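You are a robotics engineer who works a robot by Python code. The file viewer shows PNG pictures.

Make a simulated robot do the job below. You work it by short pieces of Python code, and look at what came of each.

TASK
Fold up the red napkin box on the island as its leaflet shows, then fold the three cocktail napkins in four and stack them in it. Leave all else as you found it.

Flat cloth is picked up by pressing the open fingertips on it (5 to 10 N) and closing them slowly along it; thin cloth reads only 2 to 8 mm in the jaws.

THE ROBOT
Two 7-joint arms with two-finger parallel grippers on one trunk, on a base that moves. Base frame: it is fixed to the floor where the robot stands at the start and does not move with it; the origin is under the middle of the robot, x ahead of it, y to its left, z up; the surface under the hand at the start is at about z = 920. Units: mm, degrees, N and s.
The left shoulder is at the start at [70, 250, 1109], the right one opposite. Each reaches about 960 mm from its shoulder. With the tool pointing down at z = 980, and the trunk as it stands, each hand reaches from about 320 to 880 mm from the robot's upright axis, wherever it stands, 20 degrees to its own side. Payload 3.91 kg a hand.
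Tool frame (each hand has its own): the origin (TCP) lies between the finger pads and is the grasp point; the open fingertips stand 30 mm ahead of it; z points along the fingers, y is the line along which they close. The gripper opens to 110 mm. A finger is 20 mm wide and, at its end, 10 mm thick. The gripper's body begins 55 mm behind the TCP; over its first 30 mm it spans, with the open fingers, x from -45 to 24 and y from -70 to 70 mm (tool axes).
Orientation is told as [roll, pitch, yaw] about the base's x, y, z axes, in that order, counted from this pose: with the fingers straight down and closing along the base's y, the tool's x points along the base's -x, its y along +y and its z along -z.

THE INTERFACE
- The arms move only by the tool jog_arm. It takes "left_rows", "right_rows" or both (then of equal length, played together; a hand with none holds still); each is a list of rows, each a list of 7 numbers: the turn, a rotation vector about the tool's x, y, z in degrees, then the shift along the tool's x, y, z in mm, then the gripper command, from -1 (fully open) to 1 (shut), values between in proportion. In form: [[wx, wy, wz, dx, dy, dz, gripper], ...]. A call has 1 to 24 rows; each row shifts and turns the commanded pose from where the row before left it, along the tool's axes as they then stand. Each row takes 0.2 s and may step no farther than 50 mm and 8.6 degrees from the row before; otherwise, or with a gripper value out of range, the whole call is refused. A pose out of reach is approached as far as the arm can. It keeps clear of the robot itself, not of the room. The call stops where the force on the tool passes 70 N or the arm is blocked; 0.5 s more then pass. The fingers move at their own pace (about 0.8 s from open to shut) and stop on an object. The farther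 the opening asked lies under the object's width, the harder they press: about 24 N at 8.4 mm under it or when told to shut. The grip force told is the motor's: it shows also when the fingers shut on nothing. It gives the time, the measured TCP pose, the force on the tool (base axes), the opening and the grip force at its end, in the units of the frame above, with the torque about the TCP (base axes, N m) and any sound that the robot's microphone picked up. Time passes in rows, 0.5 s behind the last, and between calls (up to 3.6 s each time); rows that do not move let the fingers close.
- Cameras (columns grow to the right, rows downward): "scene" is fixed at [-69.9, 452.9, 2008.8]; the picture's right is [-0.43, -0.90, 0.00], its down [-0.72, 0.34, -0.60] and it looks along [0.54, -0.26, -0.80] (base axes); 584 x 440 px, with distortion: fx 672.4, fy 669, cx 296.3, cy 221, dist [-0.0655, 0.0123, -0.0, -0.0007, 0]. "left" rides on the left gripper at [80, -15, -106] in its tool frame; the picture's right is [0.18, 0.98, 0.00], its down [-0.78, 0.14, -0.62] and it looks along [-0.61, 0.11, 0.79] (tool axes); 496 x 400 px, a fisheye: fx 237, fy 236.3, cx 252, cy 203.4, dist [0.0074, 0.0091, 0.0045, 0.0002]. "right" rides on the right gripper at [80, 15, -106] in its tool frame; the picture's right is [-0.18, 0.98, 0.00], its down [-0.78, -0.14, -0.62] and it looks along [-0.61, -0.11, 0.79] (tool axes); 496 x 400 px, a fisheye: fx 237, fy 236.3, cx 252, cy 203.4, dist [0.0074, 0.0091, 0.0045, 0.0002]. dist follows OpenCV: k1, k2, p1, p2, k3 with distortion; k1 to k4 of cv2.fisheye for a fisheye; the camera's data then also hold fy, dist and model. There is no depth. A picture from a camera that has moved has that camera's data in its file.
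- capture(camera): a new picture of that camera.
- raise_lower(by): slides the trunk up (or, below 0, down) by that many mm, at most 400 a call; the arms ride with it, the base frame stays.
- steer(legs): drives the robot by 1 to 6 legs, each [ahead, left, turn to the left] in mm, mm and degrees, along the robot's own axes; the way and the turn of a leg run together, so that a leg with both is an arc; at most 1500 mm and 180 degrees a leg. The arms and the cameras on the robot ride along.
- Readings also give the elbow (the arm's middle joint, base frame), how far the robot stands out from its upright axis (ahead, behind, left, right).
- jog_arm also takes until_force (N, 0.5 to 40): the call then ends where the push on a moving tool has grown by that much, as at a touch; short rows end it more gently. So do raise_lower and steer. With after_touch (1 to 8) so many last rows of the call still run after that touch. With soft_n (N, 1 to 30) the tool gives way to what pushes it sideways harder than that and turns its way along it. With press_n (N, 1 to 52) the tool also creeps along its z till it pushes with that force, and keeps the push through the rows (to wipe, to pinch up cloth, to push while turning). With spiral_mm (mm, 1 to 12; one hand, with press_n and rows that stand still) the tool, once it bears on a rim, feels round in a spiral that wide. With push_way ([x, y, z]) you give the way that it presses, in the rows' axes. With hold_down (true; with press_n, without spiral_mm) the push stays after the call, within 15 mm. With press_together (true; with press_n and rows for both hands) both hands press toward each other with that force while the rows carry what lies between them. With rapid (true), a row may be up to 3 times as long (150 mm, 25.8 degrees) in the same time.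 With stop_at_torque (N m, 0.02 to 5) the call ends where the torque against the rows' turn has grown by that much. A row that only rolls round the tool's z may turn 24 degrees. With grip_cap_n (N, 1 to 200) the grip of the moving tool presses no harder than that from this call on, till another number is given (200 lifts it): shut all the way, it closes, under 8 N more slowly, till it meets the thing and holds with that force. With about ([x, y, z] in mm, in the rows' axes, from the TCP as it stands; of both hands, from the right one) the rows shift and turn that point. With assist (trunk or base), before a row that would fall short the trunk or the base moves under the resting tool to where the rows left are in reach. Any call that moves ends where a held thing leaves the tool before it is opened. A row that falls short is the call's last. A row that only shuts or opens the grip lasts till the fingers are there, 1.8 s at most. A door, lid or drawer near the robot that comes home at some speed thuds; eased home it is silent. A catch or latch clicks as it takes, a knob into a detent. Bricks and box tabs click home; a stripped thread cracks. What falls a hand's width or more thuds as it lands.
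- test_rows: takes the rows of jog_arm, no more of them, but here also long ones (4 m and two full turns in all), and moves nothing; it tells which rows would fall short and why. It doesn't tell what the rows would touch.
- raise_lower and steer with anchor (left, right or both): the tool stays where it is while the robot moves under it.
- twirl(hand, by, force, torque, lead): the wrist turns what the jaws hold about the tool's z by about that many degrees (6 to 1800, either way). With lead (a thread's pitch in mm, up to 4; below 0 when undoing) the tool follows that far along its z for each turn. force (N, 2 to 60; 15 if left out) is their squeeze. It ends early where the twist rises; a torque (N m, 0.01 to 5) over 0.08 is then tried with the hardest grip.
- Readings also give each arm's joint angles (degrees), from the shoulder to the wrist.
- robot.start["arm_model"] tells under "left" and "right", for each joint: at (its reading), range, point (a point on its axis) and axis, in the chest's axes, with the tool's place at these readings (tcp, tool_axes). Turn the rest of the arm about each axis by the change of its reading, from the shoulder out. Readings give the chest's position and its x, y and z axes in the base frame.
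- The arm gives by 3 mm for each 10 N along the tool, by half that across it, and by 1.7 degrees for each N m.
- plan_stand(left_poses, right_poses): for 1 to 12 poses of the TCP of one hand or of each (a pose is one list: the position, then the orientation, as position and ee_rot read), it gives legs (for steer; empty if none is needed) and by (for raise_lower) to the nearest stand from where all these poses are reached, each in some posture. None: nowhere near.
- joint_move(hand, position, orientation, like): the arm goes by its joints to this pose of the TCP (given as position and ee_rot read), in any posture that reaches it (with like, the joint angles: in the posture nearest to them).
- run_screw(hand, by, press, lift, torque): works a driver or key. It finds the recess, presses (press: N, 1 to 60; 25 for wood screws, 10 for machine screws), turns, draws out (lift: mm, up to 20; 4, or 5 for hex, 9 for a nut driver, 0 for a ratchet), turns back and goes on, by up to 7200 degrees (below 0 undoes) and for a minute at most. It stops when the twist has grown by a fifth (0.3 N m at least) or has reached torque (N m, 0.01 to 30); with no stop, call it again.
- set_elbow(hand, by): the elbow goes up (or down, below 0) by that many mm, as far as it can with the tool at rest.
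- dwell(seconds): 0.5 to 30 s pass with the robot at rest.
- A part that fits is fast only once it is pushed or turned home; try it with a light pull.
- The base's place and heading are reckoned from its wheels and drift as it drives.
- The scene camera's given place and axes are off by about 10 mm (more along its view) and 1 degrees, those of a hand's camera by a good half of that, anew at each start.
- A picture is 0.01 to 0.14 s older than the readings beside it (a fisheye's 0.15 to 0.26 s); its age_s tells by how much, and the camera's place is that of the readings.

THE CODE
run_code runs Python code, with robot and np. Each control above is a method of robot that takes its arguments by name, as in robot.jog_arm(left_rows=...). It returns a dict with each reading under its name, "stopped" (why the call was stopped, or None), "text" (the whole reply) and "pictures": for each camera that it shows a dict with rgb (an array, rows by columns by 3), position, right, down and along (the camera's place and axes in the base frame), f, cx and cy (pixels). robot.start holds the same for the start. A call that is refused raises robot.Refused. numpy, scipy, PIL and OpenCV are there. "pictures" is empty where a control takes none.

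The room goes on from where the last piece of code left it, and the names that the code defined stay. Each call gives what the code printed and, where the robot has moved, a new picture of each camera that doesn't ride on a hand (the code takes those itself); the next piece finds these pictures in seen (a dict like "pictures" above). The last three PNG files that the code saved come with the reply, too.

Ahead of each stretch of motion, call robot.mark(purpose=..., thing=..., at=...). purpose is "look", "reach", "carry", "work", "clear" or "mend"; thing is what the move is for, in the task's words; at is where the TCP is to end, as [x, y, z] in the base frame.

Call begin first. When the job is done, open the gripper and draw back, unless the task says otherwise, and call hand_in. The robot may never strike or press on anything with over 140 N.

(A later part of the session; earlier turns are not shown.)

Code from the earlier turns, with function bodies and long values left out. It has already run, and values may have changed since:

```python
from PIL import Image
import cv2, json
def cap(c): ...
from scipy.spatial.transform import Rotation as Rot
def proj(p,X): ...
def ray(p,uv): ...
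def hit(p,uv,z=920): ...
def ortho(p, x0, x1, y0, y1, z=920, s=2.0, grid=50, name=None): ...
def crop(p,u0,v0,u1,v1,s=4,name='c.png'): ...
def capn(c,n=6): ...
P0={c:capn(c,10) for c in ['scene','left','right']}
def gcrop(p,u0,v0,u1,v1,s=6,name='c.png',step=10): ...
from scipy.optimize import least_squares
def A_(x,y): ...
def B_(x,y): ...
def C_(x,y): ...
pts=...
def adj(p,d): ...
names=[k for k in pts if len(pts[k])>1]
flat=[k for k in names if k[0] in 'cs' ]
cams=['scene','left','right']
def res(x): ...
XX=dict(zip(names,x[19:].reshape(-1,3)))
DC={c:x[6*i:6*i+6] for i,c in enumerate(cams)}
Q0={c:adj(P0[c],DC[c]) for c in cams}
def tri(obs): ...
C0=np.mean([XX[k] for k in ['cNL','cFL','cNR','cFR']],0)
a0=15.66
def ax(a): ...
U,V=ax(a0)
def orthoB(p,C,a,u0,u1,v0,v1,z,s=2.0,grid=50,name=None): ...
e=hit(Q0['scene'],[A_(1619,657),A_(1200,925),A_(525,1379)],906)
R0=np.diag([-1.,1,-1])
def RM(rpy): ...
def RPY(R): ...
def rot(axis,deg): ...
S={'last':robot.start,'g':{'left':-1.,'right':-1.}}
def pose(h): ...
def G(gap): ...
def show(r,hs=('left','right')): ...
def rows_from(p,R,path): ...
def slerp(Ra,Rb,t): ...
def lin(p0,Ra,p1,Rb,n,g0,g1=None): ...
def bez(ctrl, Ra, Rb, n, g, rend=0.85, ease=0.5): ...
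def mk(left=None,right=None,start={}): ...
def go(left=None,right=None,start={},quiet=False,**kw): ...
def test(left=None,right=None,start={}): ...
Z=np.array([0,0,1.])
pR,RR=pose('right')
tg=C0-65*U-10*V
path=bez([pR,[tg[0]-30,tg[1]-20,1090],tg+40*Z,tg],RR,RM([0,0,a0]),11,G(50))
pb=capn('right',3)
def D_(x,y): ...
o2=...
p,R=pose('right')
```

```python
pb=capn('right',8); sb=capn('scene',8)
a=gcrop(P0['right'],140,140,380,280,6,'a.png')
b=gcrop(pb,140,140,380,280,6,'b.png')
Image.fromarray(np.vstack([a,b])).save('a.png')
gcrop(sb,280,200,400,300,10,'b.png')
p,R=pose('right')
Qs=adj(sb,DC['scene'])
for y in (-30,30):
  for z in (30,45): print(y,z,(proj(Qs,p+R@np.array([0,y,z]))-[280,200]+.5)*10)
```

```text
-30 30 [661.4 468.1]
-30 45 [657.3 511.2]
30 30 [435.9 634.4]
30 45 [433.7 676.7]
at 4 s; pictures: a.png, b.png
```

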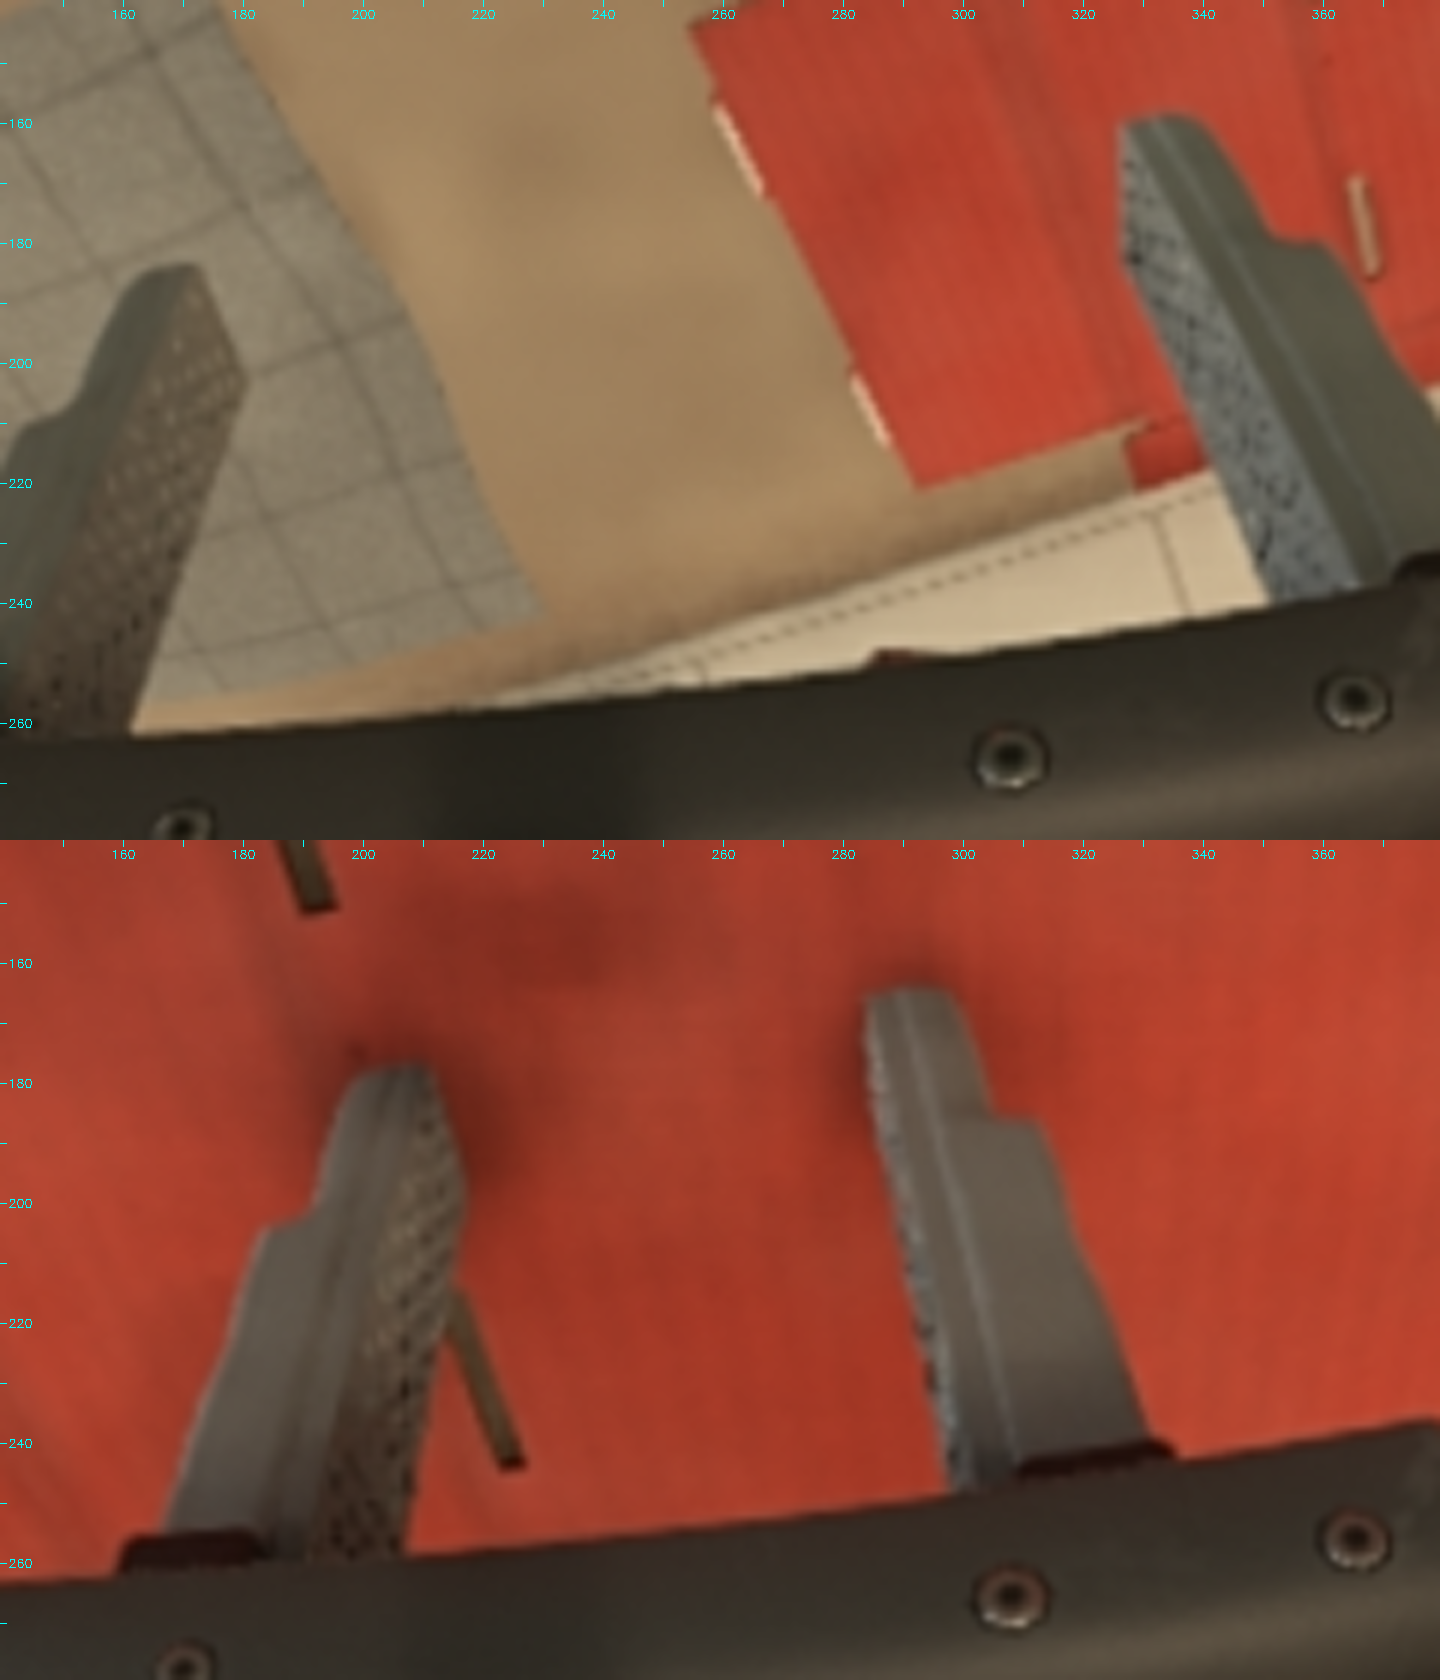

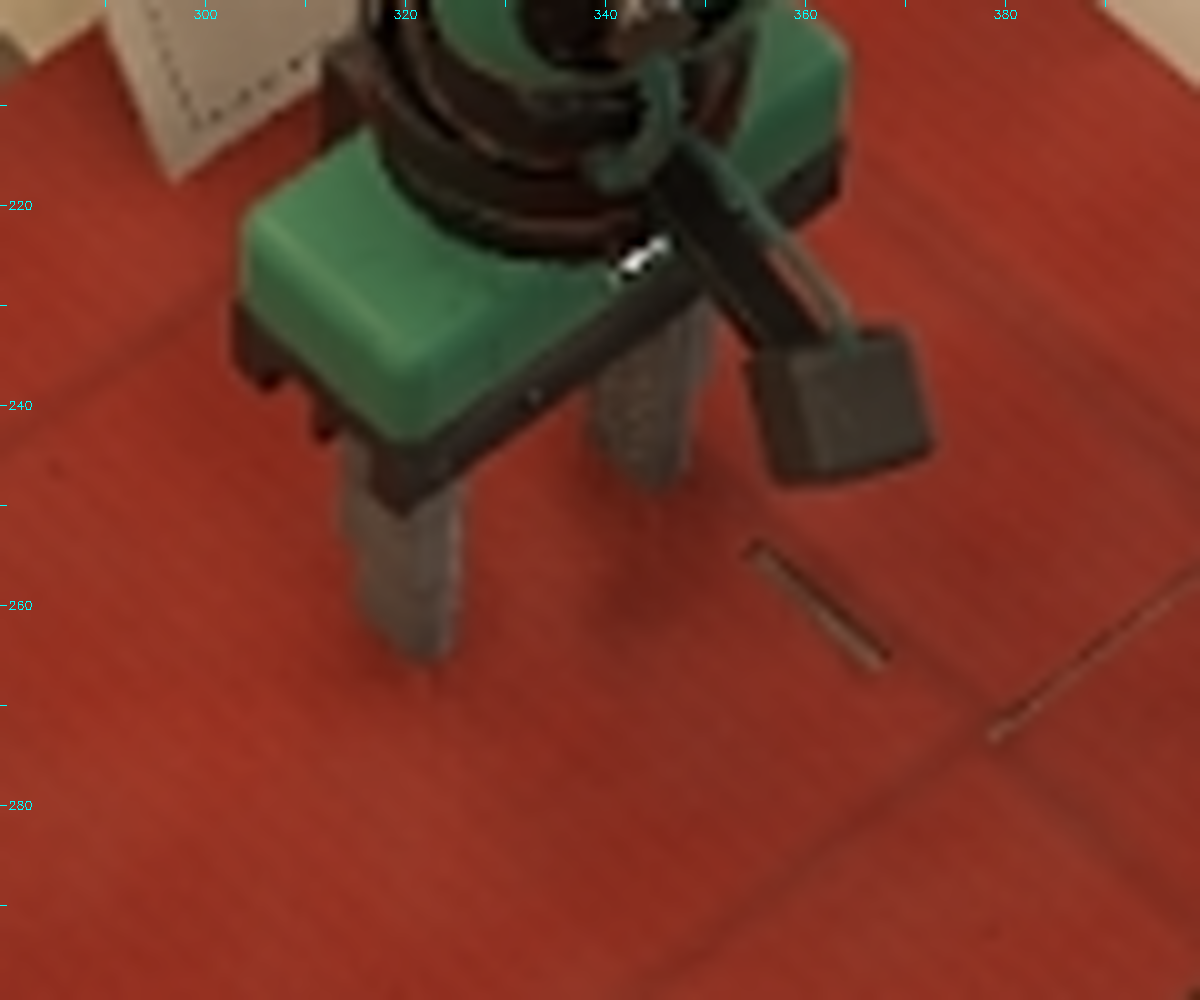

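```python
def E_(x,y): return (140+x/6-0.5,140+y/6-0.5)
def camtool(p,tp,R):
    return dict(p,position=R.T@(p['position']-tp),right=R.T@p['right'],down=R.T@p['down'],along=R.T@p['along'])
p,R=pose('right'); ct=camtool(pb,p,R); print(ct['position'],ct['right'],ct['down'],ct['along'])
obs=[((10,-55),E_(200,266)),((-10,-55),E_(248,378)),((10,55),E_(1120,122)),((-10,55),E_(1122,262)),((10,-25),E_(432,226)),((-10,-25),E_(467,345)),((10,25),E_(865,155))]
for (x_,y_),uv in obs: print(x_,y_,np.array(uv),proj(ct,[x_,y_,30]))
def f(d):
    q=adj(ct,d[:6]); return np.r_[np.concatenate([(proj(q,[np.sign(x_)*d[6],y_,30])-uv)/.5 for (x_,y_),uv in obs]),d[:3]/8,d[3:6]/.7,(d[6]-10)/1]
s=least_squares(f,np.r_[np.zeros(6),10]); print(s.x,s.fun)
a=gcrop(P0['left'],140,140,380,280,6,'a.png')
```

```text
[  81.    13.9 -106. ] [-0.2  1.   0. ] [-0.8 -0.1 -0.6] [-0.6 -0.1  0.8]
10 -55 [172.8 183.8] [172.7 176.3]
-10 -55 [180.8 202.5] [182.2 198.9]
10 55 [326.2 159.8] [333.8 150.9]
-10 55 [326.5 183.2] [333.6 176.6]
10 -25 [211.5 177.2] [213.5 168.7]
-10 -25 [217.3 197. ] [221.  192.8]
10 25 [283.7 165.3] [288.9 156.7]
[ 6.8  4.1 -3.7  0.1  0.2 -0.3  9.1] [-0.5 -0.8  0.1  0.7  0.6  0.8 -0.1 -1.6 -0.3 -0.9  1.2  0.8 -0.9  1.   0.8  0.5 -0.5  0.2  0.2 -0.5 -0.9]
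at 4 s; pictures: a.png
```

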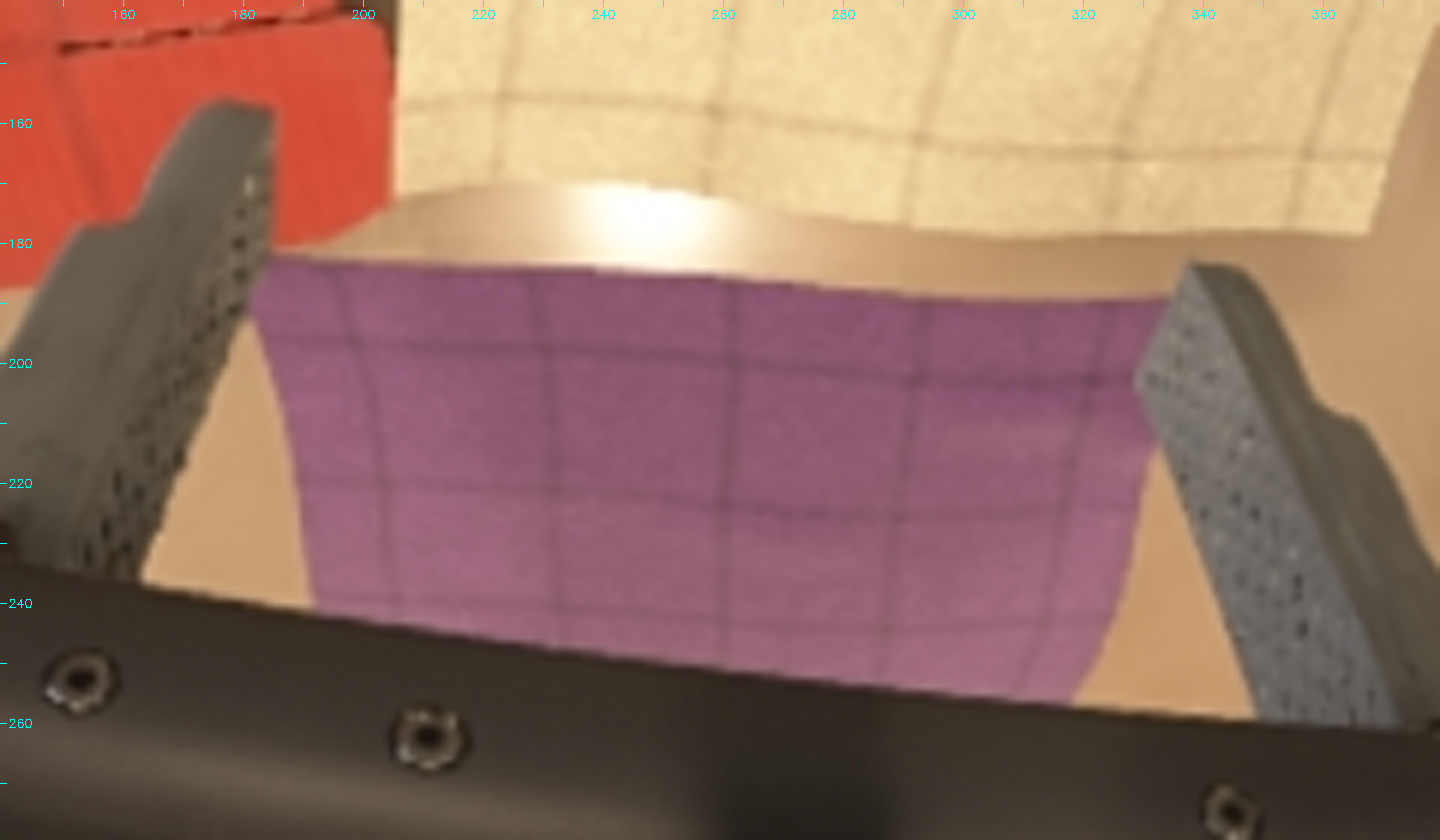

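```python
M={'cNL':(108,-90.3),'cFL':(108,90.3),'cNR':(-108,-90.3),'cFR':(-108,90.3),'sNL0':(103.8,-65.1),'sNL1':(103.8,-28.8),'sFL0':(103.8,28.8),'sFL1':(103.8,65.1),'sNR0':(-103.8,-65.1),'sNR1':(-103.8,-28.8),'sFR0':(-103.8,28.8),'sFR1':(-103.8,65.1),'innerFR':(-254,83),'innerNR':(-254,-83),'earNR':(-190.6,-140),'notchNR':(-181.5,-87),'notchFL':(181.5,87),'notchNL':(181.5,-87),'wallNR':(-108,-157),'wallNL':(108,-157),'wallFL':(108,157)}
def pnp(p,ob,C=C0,a=a0):
    U,V=ax(a); ks=[k for k in ob if k in M]
    X=np.array([C+M[k][0]*U+M[k][1]*V for k in ks]); uv=np.array([ob[k] for k in ks])
    s=least_squares(lambda d:(proj(adj(p,d),X)-uv).ravel(),np.zeros(6))
    return s.x,np.sqrt(np.mean(s.fun**2)),adj(p,s.x)['position'][2]-C[2]
np.set_printoptions(precision=2)
for c in cams: print(c,pnp(P0[c],{k:v[c] for k,v in pts.items() if c in v}))
print('near',pnp(pb,o2))
r=robot.dwell(seconds=0.5); S['last']=r; show(r)
```

```text
scene (array([ 4.54, 16.52,  7.05,  0.15,  0.07,  0.08]), np.float64(0.22615568185408538), np.float64(1107.8939976970714))
left (array([-1.29, -3.69, -0.41, -0.56, -0.11, -0.13]), np.float64(0.23422730072031986), np.float64(300.7372333124954))
right (array([ 3.  ,  0.89,  0.31, -0.06,  0.21,  0.34]), np.float64(0.2728699886994397), np.float64(319.0509569950732))
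near (array([ 1.73,  1.1 , -5.28, -0.39,  0.08,  0.24]), np.float64(0.5732647209101154), np.float64(146.26891264421533))
t 4.1 stopped: None
  left p [539.5, 430.0, 1102.2] rpy [-0.3, 0.4, 0.5] F [0.0, 0.1, -0.2] M [0.0, 0.01, -0.01] gap 110.1 gf 0.1 
     q [134.6, 63.9, -120.0, 98.7, 109.9, -98.1, 31.7] elb [213.0, 602.0, 1236.9]
  right p [564.5, 89.5, 953.3] rpy [0.1, 0.1, 15.5] F [0.3, 0.0, 0.8] M [-0.02, 0.02, 0.0] gap 49.9 gf 0.0 
     q [100.6, 5.5, -98.2, 84.7, -78.8, 83.8, -117.7] elb [464.1, -268.8, 1180.9]
at 4 s; pictures: scene
```

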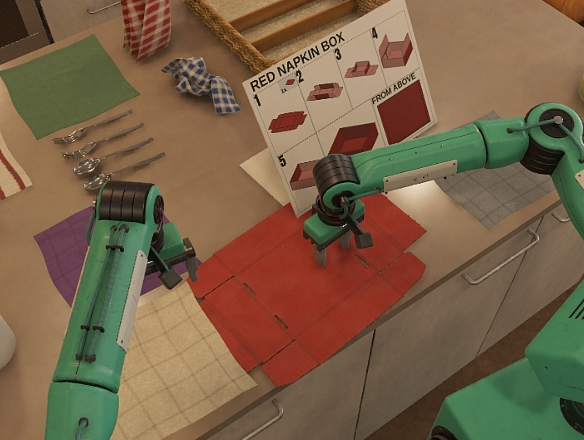

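```python
def nomcam(h):
    sg=1 if h=='left' else -1
    al=np.array([-0.61,0.11*sg,0.79]); 
    return None
st=robot.start
CT={'left':camtool(P0['left'],np.array(st['left_position']),RM(st['left_ee_rot'])),'right':camtool(P0['right'],np.array(st['right_position']),RM(st['right_ee_rot']))}
for h in CT: print(h,CT[h]['position'],np.round([CT[h][k] for k in('right','down','along')],4).tolist())
def toolR(p,h):
    return np.stack([p[k] for k in('right','down','along')],1)@np.stack([CT[h][k] for k in('right','down','along')],0)
def adjh(p,h,d,e=np.zeros(3)):
    R=toolR(p,h); return adj(p,np.r_[R@d[:3]+e,R@d[3:]])
obsR=obs
obsL=[((10,-55),E_(272,108)),((10,55),E_(1191,262)),((-10,55),E_(1134,376))]
def res2(x):
    ds,dl,dr=x[:6],x[6:12],x[12:18]; e=x[18:27].reshape(3,3); w=x[27]; X=x[28:].reshape(-1,3)
    Q={'scene':adj(P0['scene'],ds),'left':adjh(P0['left'],'left',dl,e[0]),'right':adjh(P0['right'],'right',dr,e[1]),'near':adjh(pb,'right',dr,e[2])}
    r=[]
    for k,Xk in zip(names,X):
        for c,uv in pts[k].items(): r+=list((proj(Q[c],Xk)-uv)/0.4)
        if k in o2: r+=list((proj(Q['near'],Xk)-o2[k])/0.6)
        if k in flat: r.append((Xk[2]-923.3)/0.3)
        if k.startswith('gray'): r.append((Xk[2]-923)/2)
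    for h,ob,d in (('right',obsR,dr),('left',obsL,dl)):
        q=adj(CT[h],d)
        for (x_,y_),uv in ob: r+=list((proj(q,[np.sign(x_)*w,y_,30])-uv)/.6)
    r+=list(ds/[10,10,12,.7,.7,.7])+list(dl/[6,6,6,.5,.5,.5])+list(dr/[6,6,6,.5,.5,.5])+list(e[0]/2.5)+list(e[1]/2)+list(e[2]/.5)+[(w-9)/1]
    return np.array(r)
x0=np.r_[np.zeros(27),9,np.concatenate([hit(P0['scene'],pts[k]['scene'],923)[0] for k in names])]
s=least_squares(res2,x0); x=s.x
print(x[:18].reshape(3,6),x[18:27].reshape(3,3),x[27],np.sqrt(np.mean(s.fun**2)))
XX=dict(zip(names,x[28:].reshape(-1,3)))
DC={'scene':x[:6],'left':x[6:12],'right':x[12:18]}
C0=np.mean([XX[k] for k in ['cNL','cFL','cNR','cFR']],0)
d=XX['cNL']+XX['cFL']-XX['cNR']-XX['cFR']; a0=np.degrees(np.arctan2(-d[0],d[1])); U,V=ax(a0); print(C0,a0)
for k in names: print(k,round((XX[k]-C0)@U,1),round((XX[k]-C0)@V,1),round(XX[k][2],1))
def cal(p,c): return adj(p,DC['scene']) if c=='scene' else adjh(p,c,DC[c])
def see(c,n=4): return cal(capn(c,n),c)
p,R=pose('right'); print('tcp uv',(p-C0)@U,(p-C0)@V)
```

```text
left [  80.49  -14.48 -106.73] [[0.1774, 0.9841, 0.0003], [-0.7764, 0.1402, -0.6145], [-0.6048, 0.1089, 0.789]]
right [  80.84   13.71 -106.21] [[-0.1793, 0.9838, 0.0008], [-0.7765, -0.1411, -0.6142], [-0.6041, -0.1109, 0.7892]]
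[[  8.86   8.1  -13.94   0.08  -0.07   0.07]
 [  6.48  -6.28  -4.19   0.68  -0.07   0.15]
 [  6.91   4.17  -4.66   0.03   0.3   -0.36]] [[-4.1  -4.63  1.07]
 [ 2.36  3.48  1.56]
 [-0.01 -0.05  0.63]] 9.13717944513761 0.6108494368494746
[543.88 155.15 923.21] 15.701899539507366
cNL 104.9 -87.5 923.2
cFL 104.6 87.5 923.2
cNR -104.9 -87.4 923.2
cFR -104.7 87.4 923.3
sNL0 100.7 -63.0 923.3
sNL1 100.7 -27.9 923.5
sFL0 100.5 28.0 923.2
sFL1 100.5 62.6 923.4
sNR0 -100.9 -63.3 923.3
sNR1 -101.4 -28.4 923.3
sFR0 -101.3 27.8 923.3
sFR1 -101.4 62.6 923.3
innerFR -246.9 79.8 923.3
innerNR -246.7 -80.6 922.4
earNR -185.7 -135.2 922.8
wallNR -104.5 -152.8 922.0
wallNL 104.3 -152.1 922.3
wallFL 104.8 151.6 923.5
leaf -73.8 110.5 924.9
notchFL 175.4 84.5 922.9
notchNL 176.0 -84.4 924.1
notchNR -176.4 -84.2 922.1
grayN -342.0 -159.0 923.2
grayF -373.7 82.7 921.5
grayNR -587.4 -193.4 922.1
tcp uv -68.78271311592822 2.0880574144657653
at 4 s; pictures: none, as the robot has not moved
```

```python
p,R=pose('right'); d=-70*U-55*V
robot.mark(purpose='carry',thing='red napkin box',at=[float(v) for v in p+d])
path=[(p,R,G(50))]*2+bez([p,p+d],R,R,9,G(50),ease=0.7)
go(right=path,press_n=7,hold_down=True)
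ps=see('scene'); pl=see('left'); pr=see('right')
C1=C0+d
orthoB(ps,C1,a0,-450,520,-250,400,923,s=1.6,name='a.png')
orthoB(pl,C1,a0,-200,520,-200,260,923,s=2,name='b.png')
orthoB(pr,C1,a0,-300,200,-180,180,923,s=3,name='c.png')
```

```text
t 6.6 stopped: None
  left p [539.1, 430.2, 1102.2] rpy [-0.3, 0.3, 0.5] F [-0.1, 0.0, -0.2] M [0.0, -0.01, 0.0] gap 110.1 gf 0.2 
     q [134.5, 63.9, -120.0, 98.7, 109.9, -98.1, 31.7] elb [213.0, 602.0, 1236.9]
  right p [530.5, 8.7, 952.9] rpy [0.2, -0.2, 15.6] F [1.6, 4.3, 8.5] M [0.05, -0.09, 0.07] gap 49.9 gf 0.1 
     q [101.5, 18.0, -98.4, 100.4, -80.3, 83.0, -114.6] elb [448.8, -355.2, 1183.9]
   right joints allow a turn about the tool's z of: [320.0, -50.0]
at 7 s; pictures: scene, a.png, b.png, c.png
```

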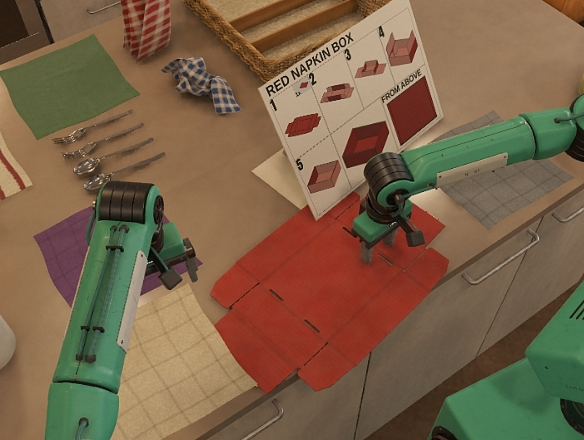

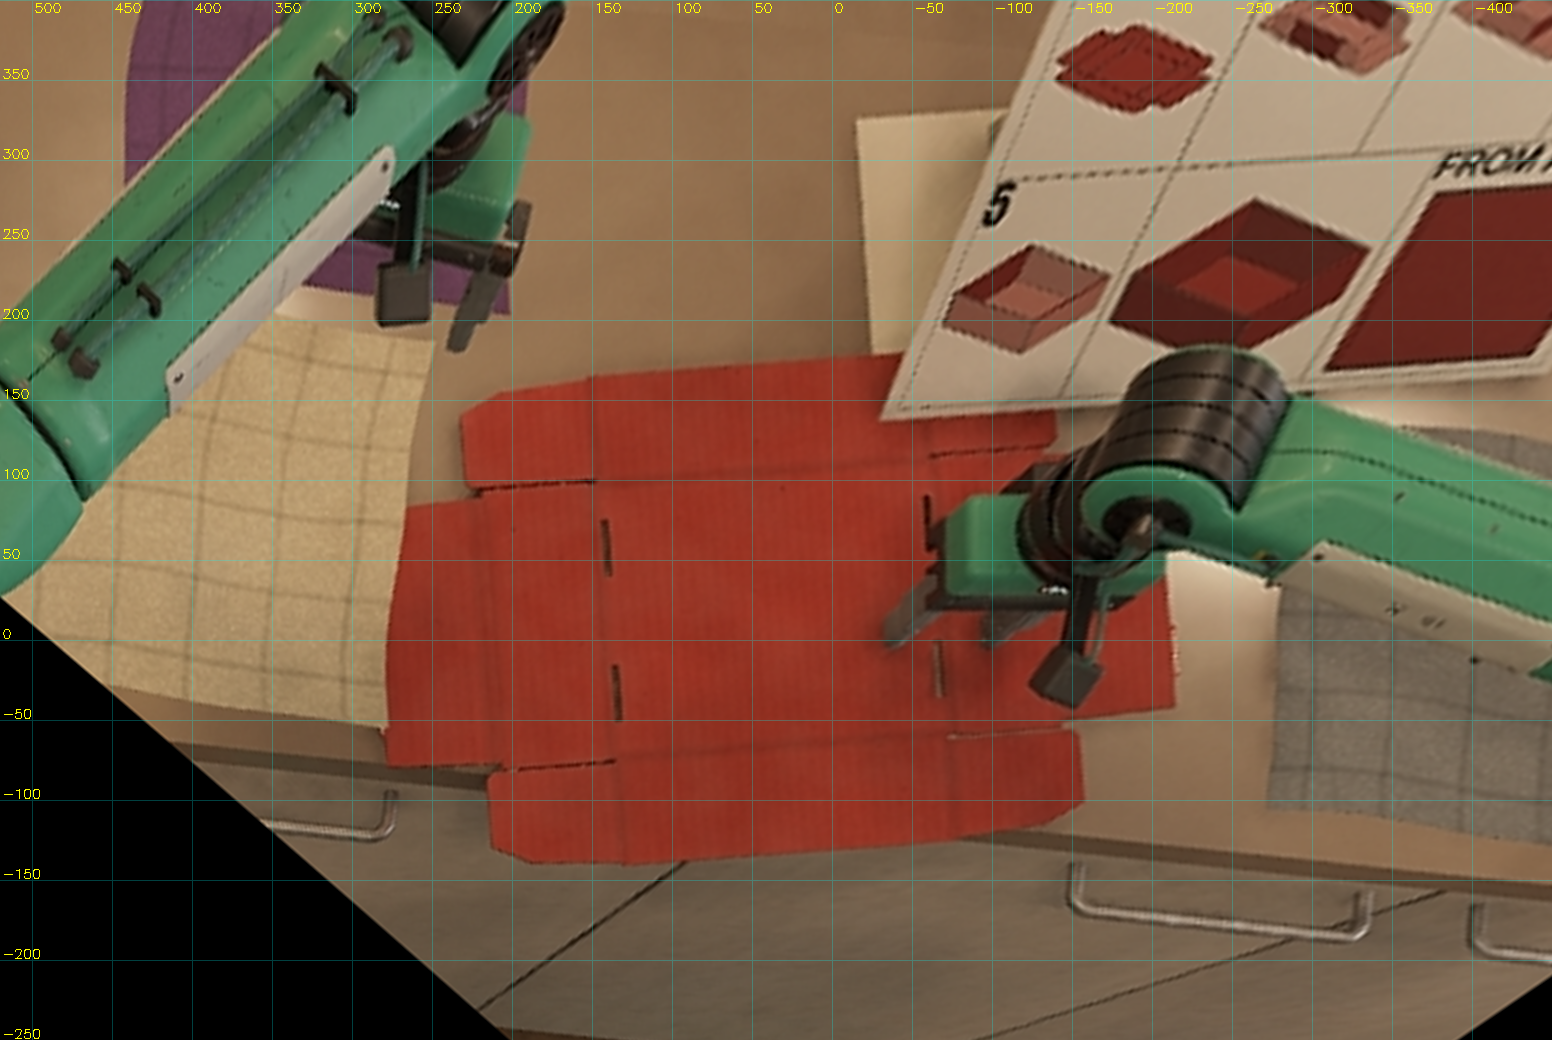

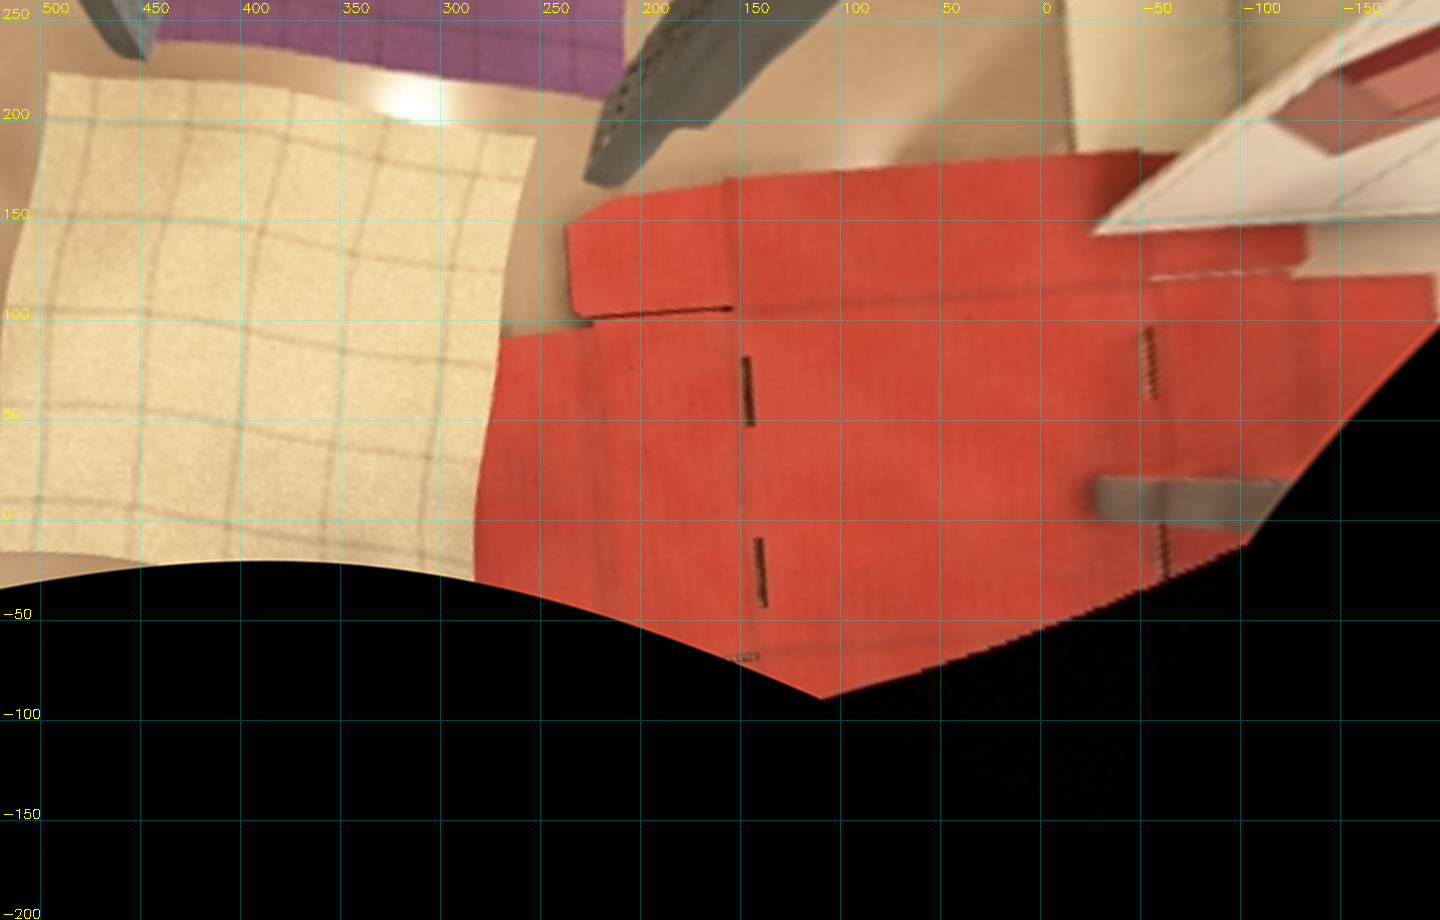

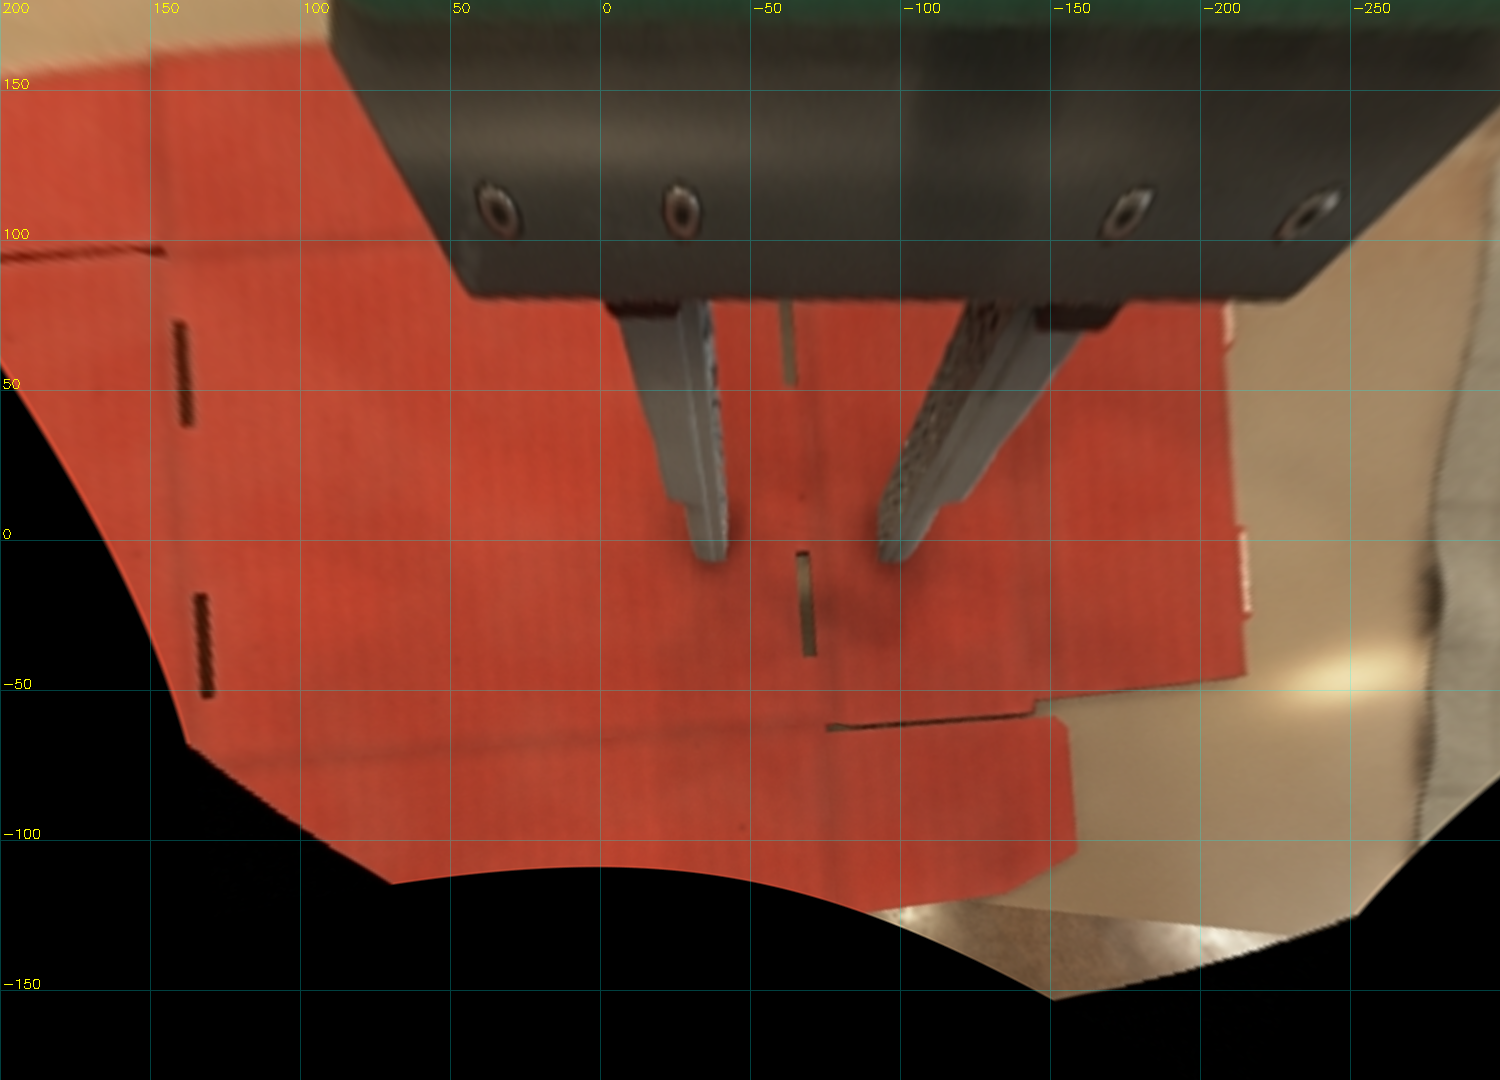

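```python
def W1(u,v,z): return np.array([C1[0],C1[1],0])+u*U+v*V+z*Z
pL,RL=pose('left'); pR,RR=pose('right')
tL=W1(97,22,965); RtL=RM([0,0,-70.3])
pathL=bez([pL,pL*0.3+tL*0.7+np.array([0,0,70]),tL+45*Z,tL],RL,RtL,14,G(100))
RtR=rot(U,-12)@RM([0,0,a0]); print('tool z',RtR[:,2])
corner=np.array([-9,0,30.])
tR=W1(-182,132,932)-RtR@corner
pathR=bez([pR,pR+45*Z,tR+25*Z-25*V,tR],RR,RtR,14,lambda t:G(50) if t<0.12 else -1.)
test(pathL,pathR)
robot.mark(purpose='mend',thing='leaflet',at=[float(v) for v in tR])
go(pathL,pathR)
pl=see('left'); pr=see('right')
orthoB(pl,C1,a0,-150,250,-180,220,923,s=3,name='b.png')
Image.fromarray(pr['rgb']).resize((1240,1000),Image.LANCZOS).save('r.png')
orthoB(pr,C1,a0,-350,0,0,220,924,s=4,name='c.png')
```

```text
tool z [ 0.2   0.06 -0.98]
every row is in reach
t 10.6 stopped: None
  left p [504.3, 171.5, 966.2] rpy [0.1, 0.3, -70.5] F [-0.1, 0.0, 0.2] M [0.0, -0.01, -0.01] gap 100.0 gf 0.0 
     q [116.4, 41.3, -114.1, 116.6, 104.8, -76.5, -1.1] elb [353.8, 499.9, 1241.2]
  right p [670.8, -72.9, 958.1] rpy [-0.3, -11.6, 15.9] F [0.1, 0.5, 0.2] M [-0.06, 0.01, -0.01] gap 110.1 gf 0.1 
     q [100.3, 24.6, -99.3, 87.3, -89.3, 77.6, -132.9] elb [437.0, -398.2, 1173.1]
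   left joints allow a turn about the tool's z of: [170.0, -180.0] | right joints allow a turn about the tool's z of: [300.0, -30.0]
at 11 s; pictures: scene, b.png, r.png, c.png
```

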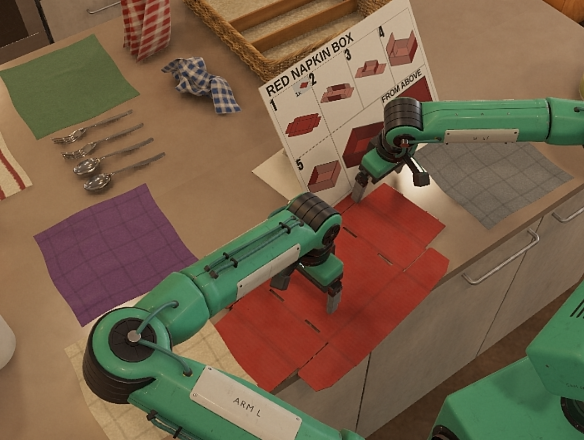

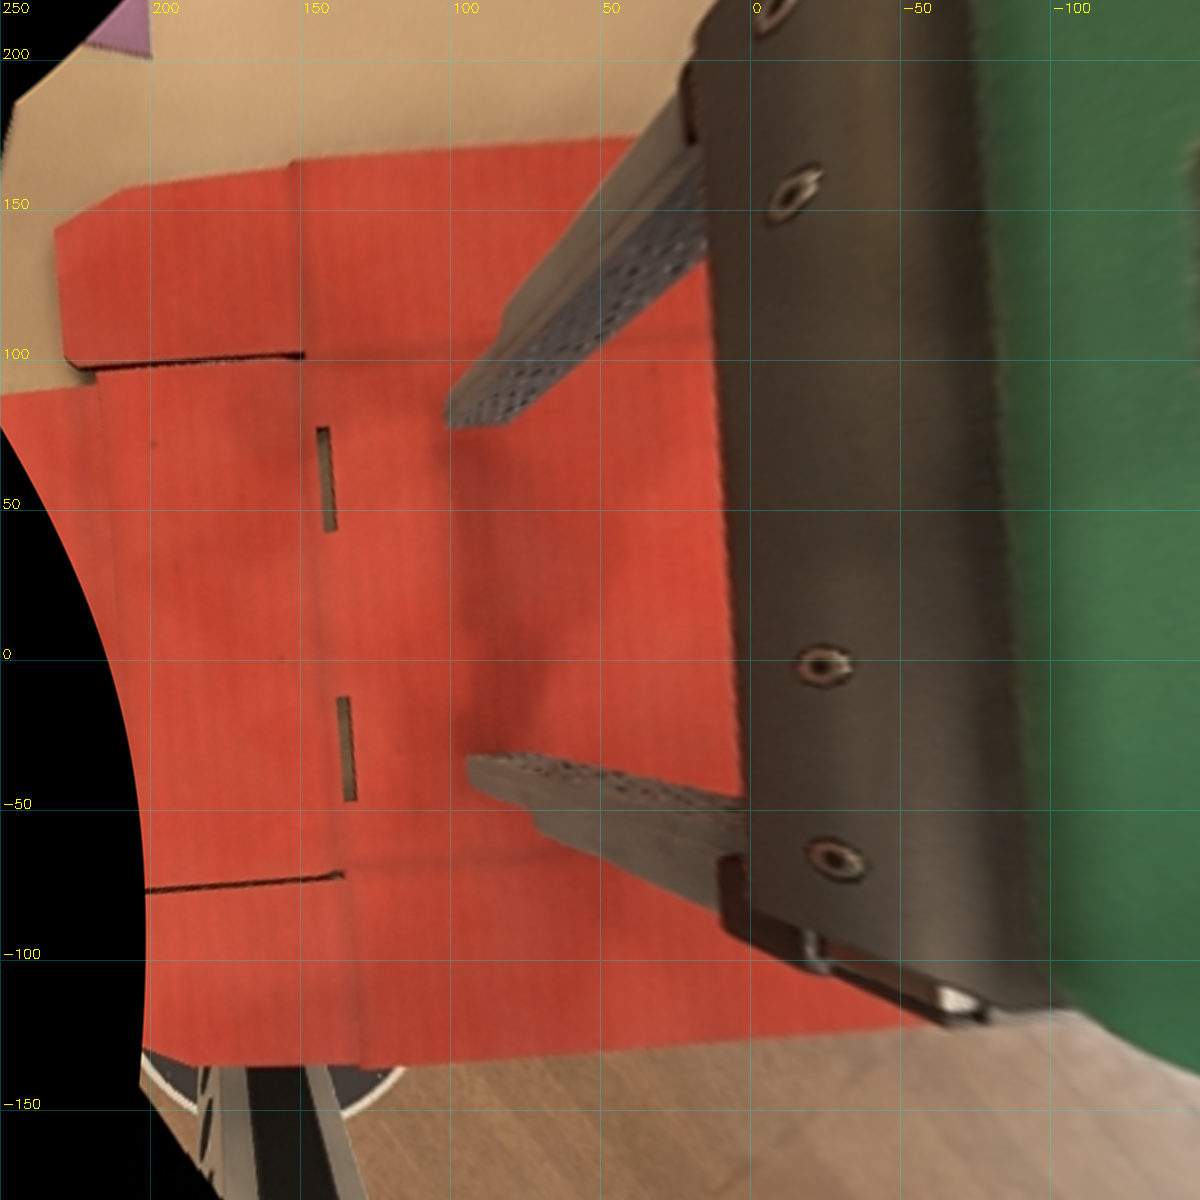

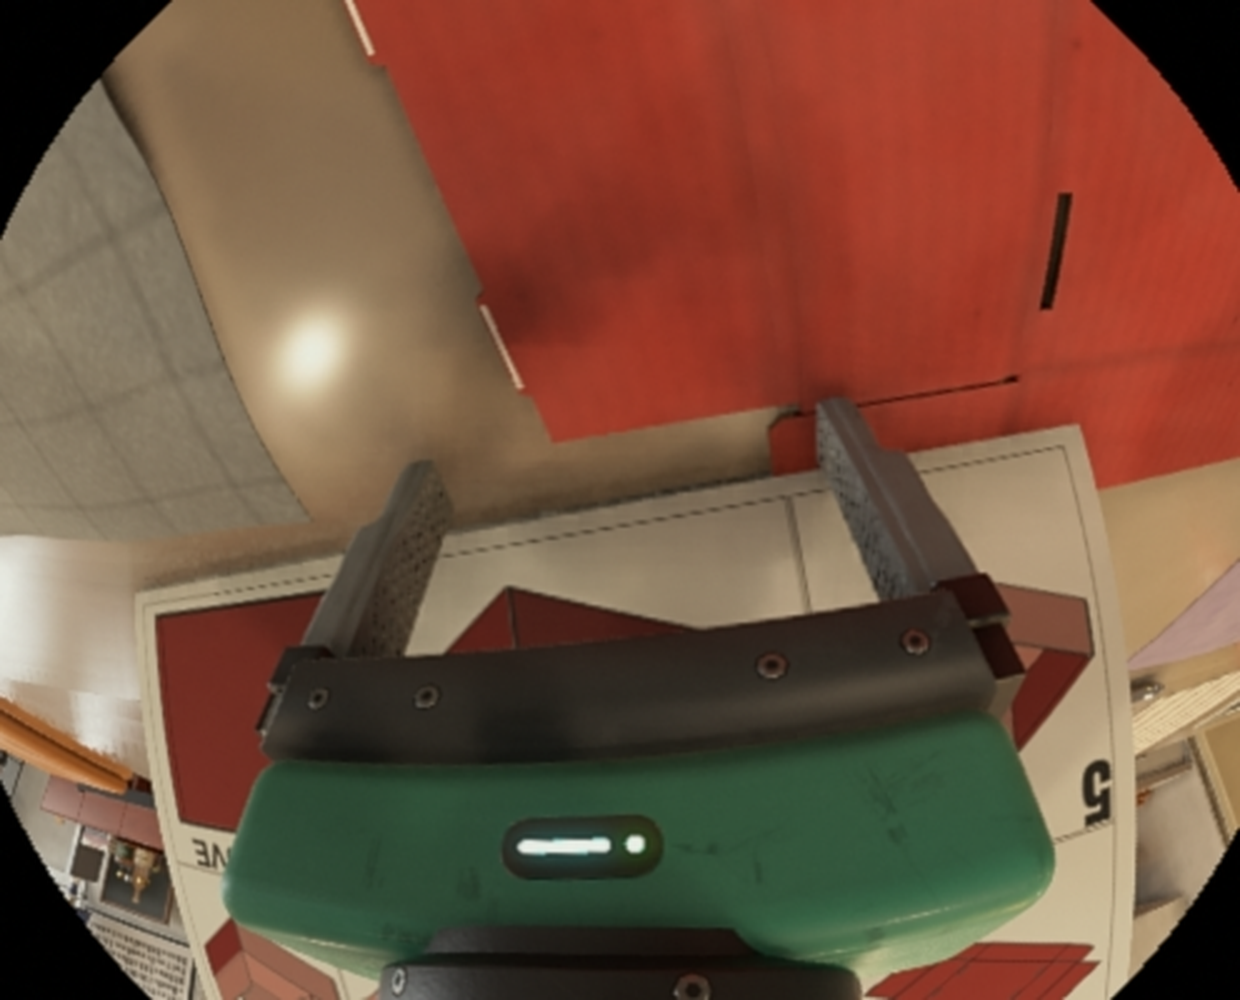

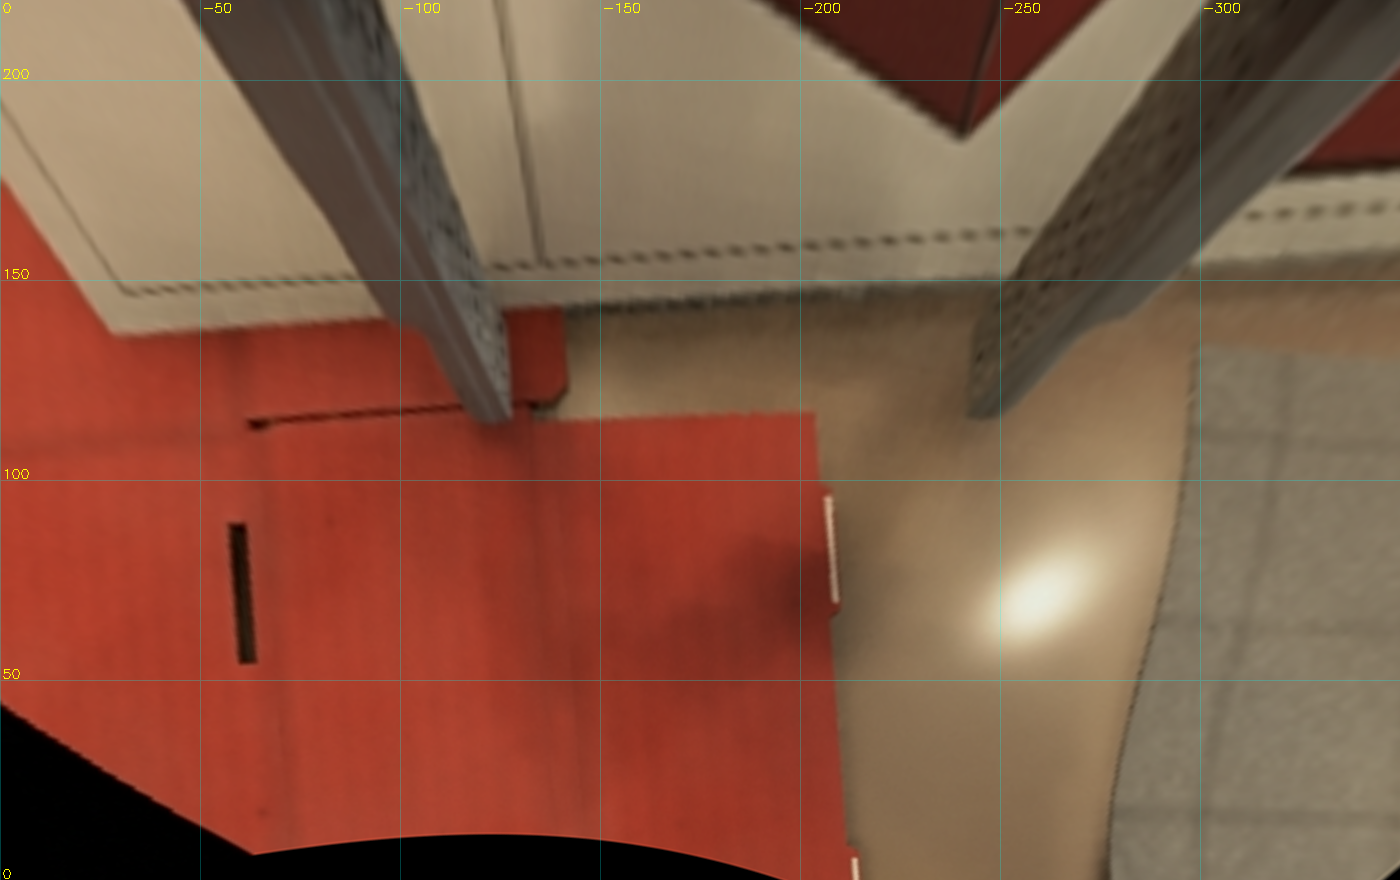

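```python
p,R=pose('left')
robot.mark(purpose='mend',thing='red napkin box (hold it down)',at=[float(p[0]),float(p[1]),953.])
RtL=RM([0,0,-70.3])
go(left=lin(p,R,[tL[0],tL[1],946],RtL,5,G(100)),until_force=2.5)
p,R=pose('left')
go(left=[(p,R,G(100))]*4,press_n=16,hold_down=True)
pR,RR=pose('right')
t1=W1(-182,147,932)-RtR@corner; t2=W1(-166,188,932)-RtR@corner
robot.mark(purpose='mend',thing='leaflet',at=[float(v) for v in t2])
go(right=lin(pR,RR,t1,RtR,3,-1.)+lin(t1,RtR,t2,RtR,9,-1.),until_force=14)
ps=see('scene'); pr=see('right')
orthoB(ps,C1,a0,-480,520,-250,400,923,s=1.6,name='a.png')
orthoB(pr,C1,a0,-350,50,40,260,924,s=4,name='c.png')
```

```text
t 12.1 stopped: stopped in row 5 (left hand): the force on the tool changed by as much as was asked; the commanded pose now lies on the row's line, as far along as the tool got
  left p [504.6, 172.1, 952.9] rpy [0.1, -0.1, -70.0] F [0.5, 0.1, 0.6] M [0.0, -0.02, -0.01] gap 100.2 gf 0.2 
     q [114.9, 41.6, -114.5, 116.9, 103.2, -75.3, -0.4] elb [356.0, 501.9, 1233.0]
  right p [671.1, -72.8, 957.2] rpy [-0.3, -11.5, 15.9] F [0.3, 0.2, 0.0] M [-0.03, 0.04, 0.0] gap 110.1 gf 0.0 
     q [100.2, 24.6, -99.3, 87.3, -89.3, 77.6, -133.0] elb [437.1, -398.1, 1172.1]
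   left joints allow a turn about the tool's z of: [170.0, -180.0] | stopped in row 5 (left hand): the force on the tool changed by as much as was asked; the commanded pose now lies on the row's line, as far along as the tool got
t 13.1 stopped: None
  left p [504.5, 172.4, 951.5] rpy [0.1, -0.2, -70.0] F [0.3, 2.5, 16.5] M [0.04, 0.07, 0.01] gap 100.0 gf 0.1 
     q [114.6, 41.6, -114.4, 116.7, 102.9, -75.3, -0.4] elb [356.0, 501.9, 1232.1]
  right p [670.6, -72.8, 957.3] rpy [-0.3, -11.6, 15.9] F [0.3, 0.0, 0.0] M [0.01, 0.04, -0.01] gap 110.1 gf 0.1 
     q [100.1, 24.5, -99.4, 87.2, -89.3, 77.5, -133.1] elb [437.1, -398.1, 1172.1]
   left joints allow a turn about the tool's z of: [170.0, -180.0]
t 16.0 stopped: None
  left p [505.6, 171.5, 951.9] rpy [0.4, -0.2, -69.1] F [5.7, 0.6, 14.3] M [0.01, -0.03, 0.46] gap 99.8 gf 0.0 
     q [114.6, 41.5, -114.5, 116.5, 102.8, -75.1, 0.5] elb [356.9, 501.0, 1232.2]
  right p [718.4, -40.2, 962.7] rpy [0.6, -11.4, 16.9] F [-9.9, -2.1, 5.4] M [0.26, 0.29, 0.63] gap 110.1 gf 0.1 
     q [98.5, 16.8, -97.8, 73.1, -87.5, 78.0, -140.6] elb [455.0, -346.9, 1165.1]
   right joints allow a turn about the tool's z of: [310.0, -30.0]
at 16 s; pictures: scene, a.png, c.png
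```

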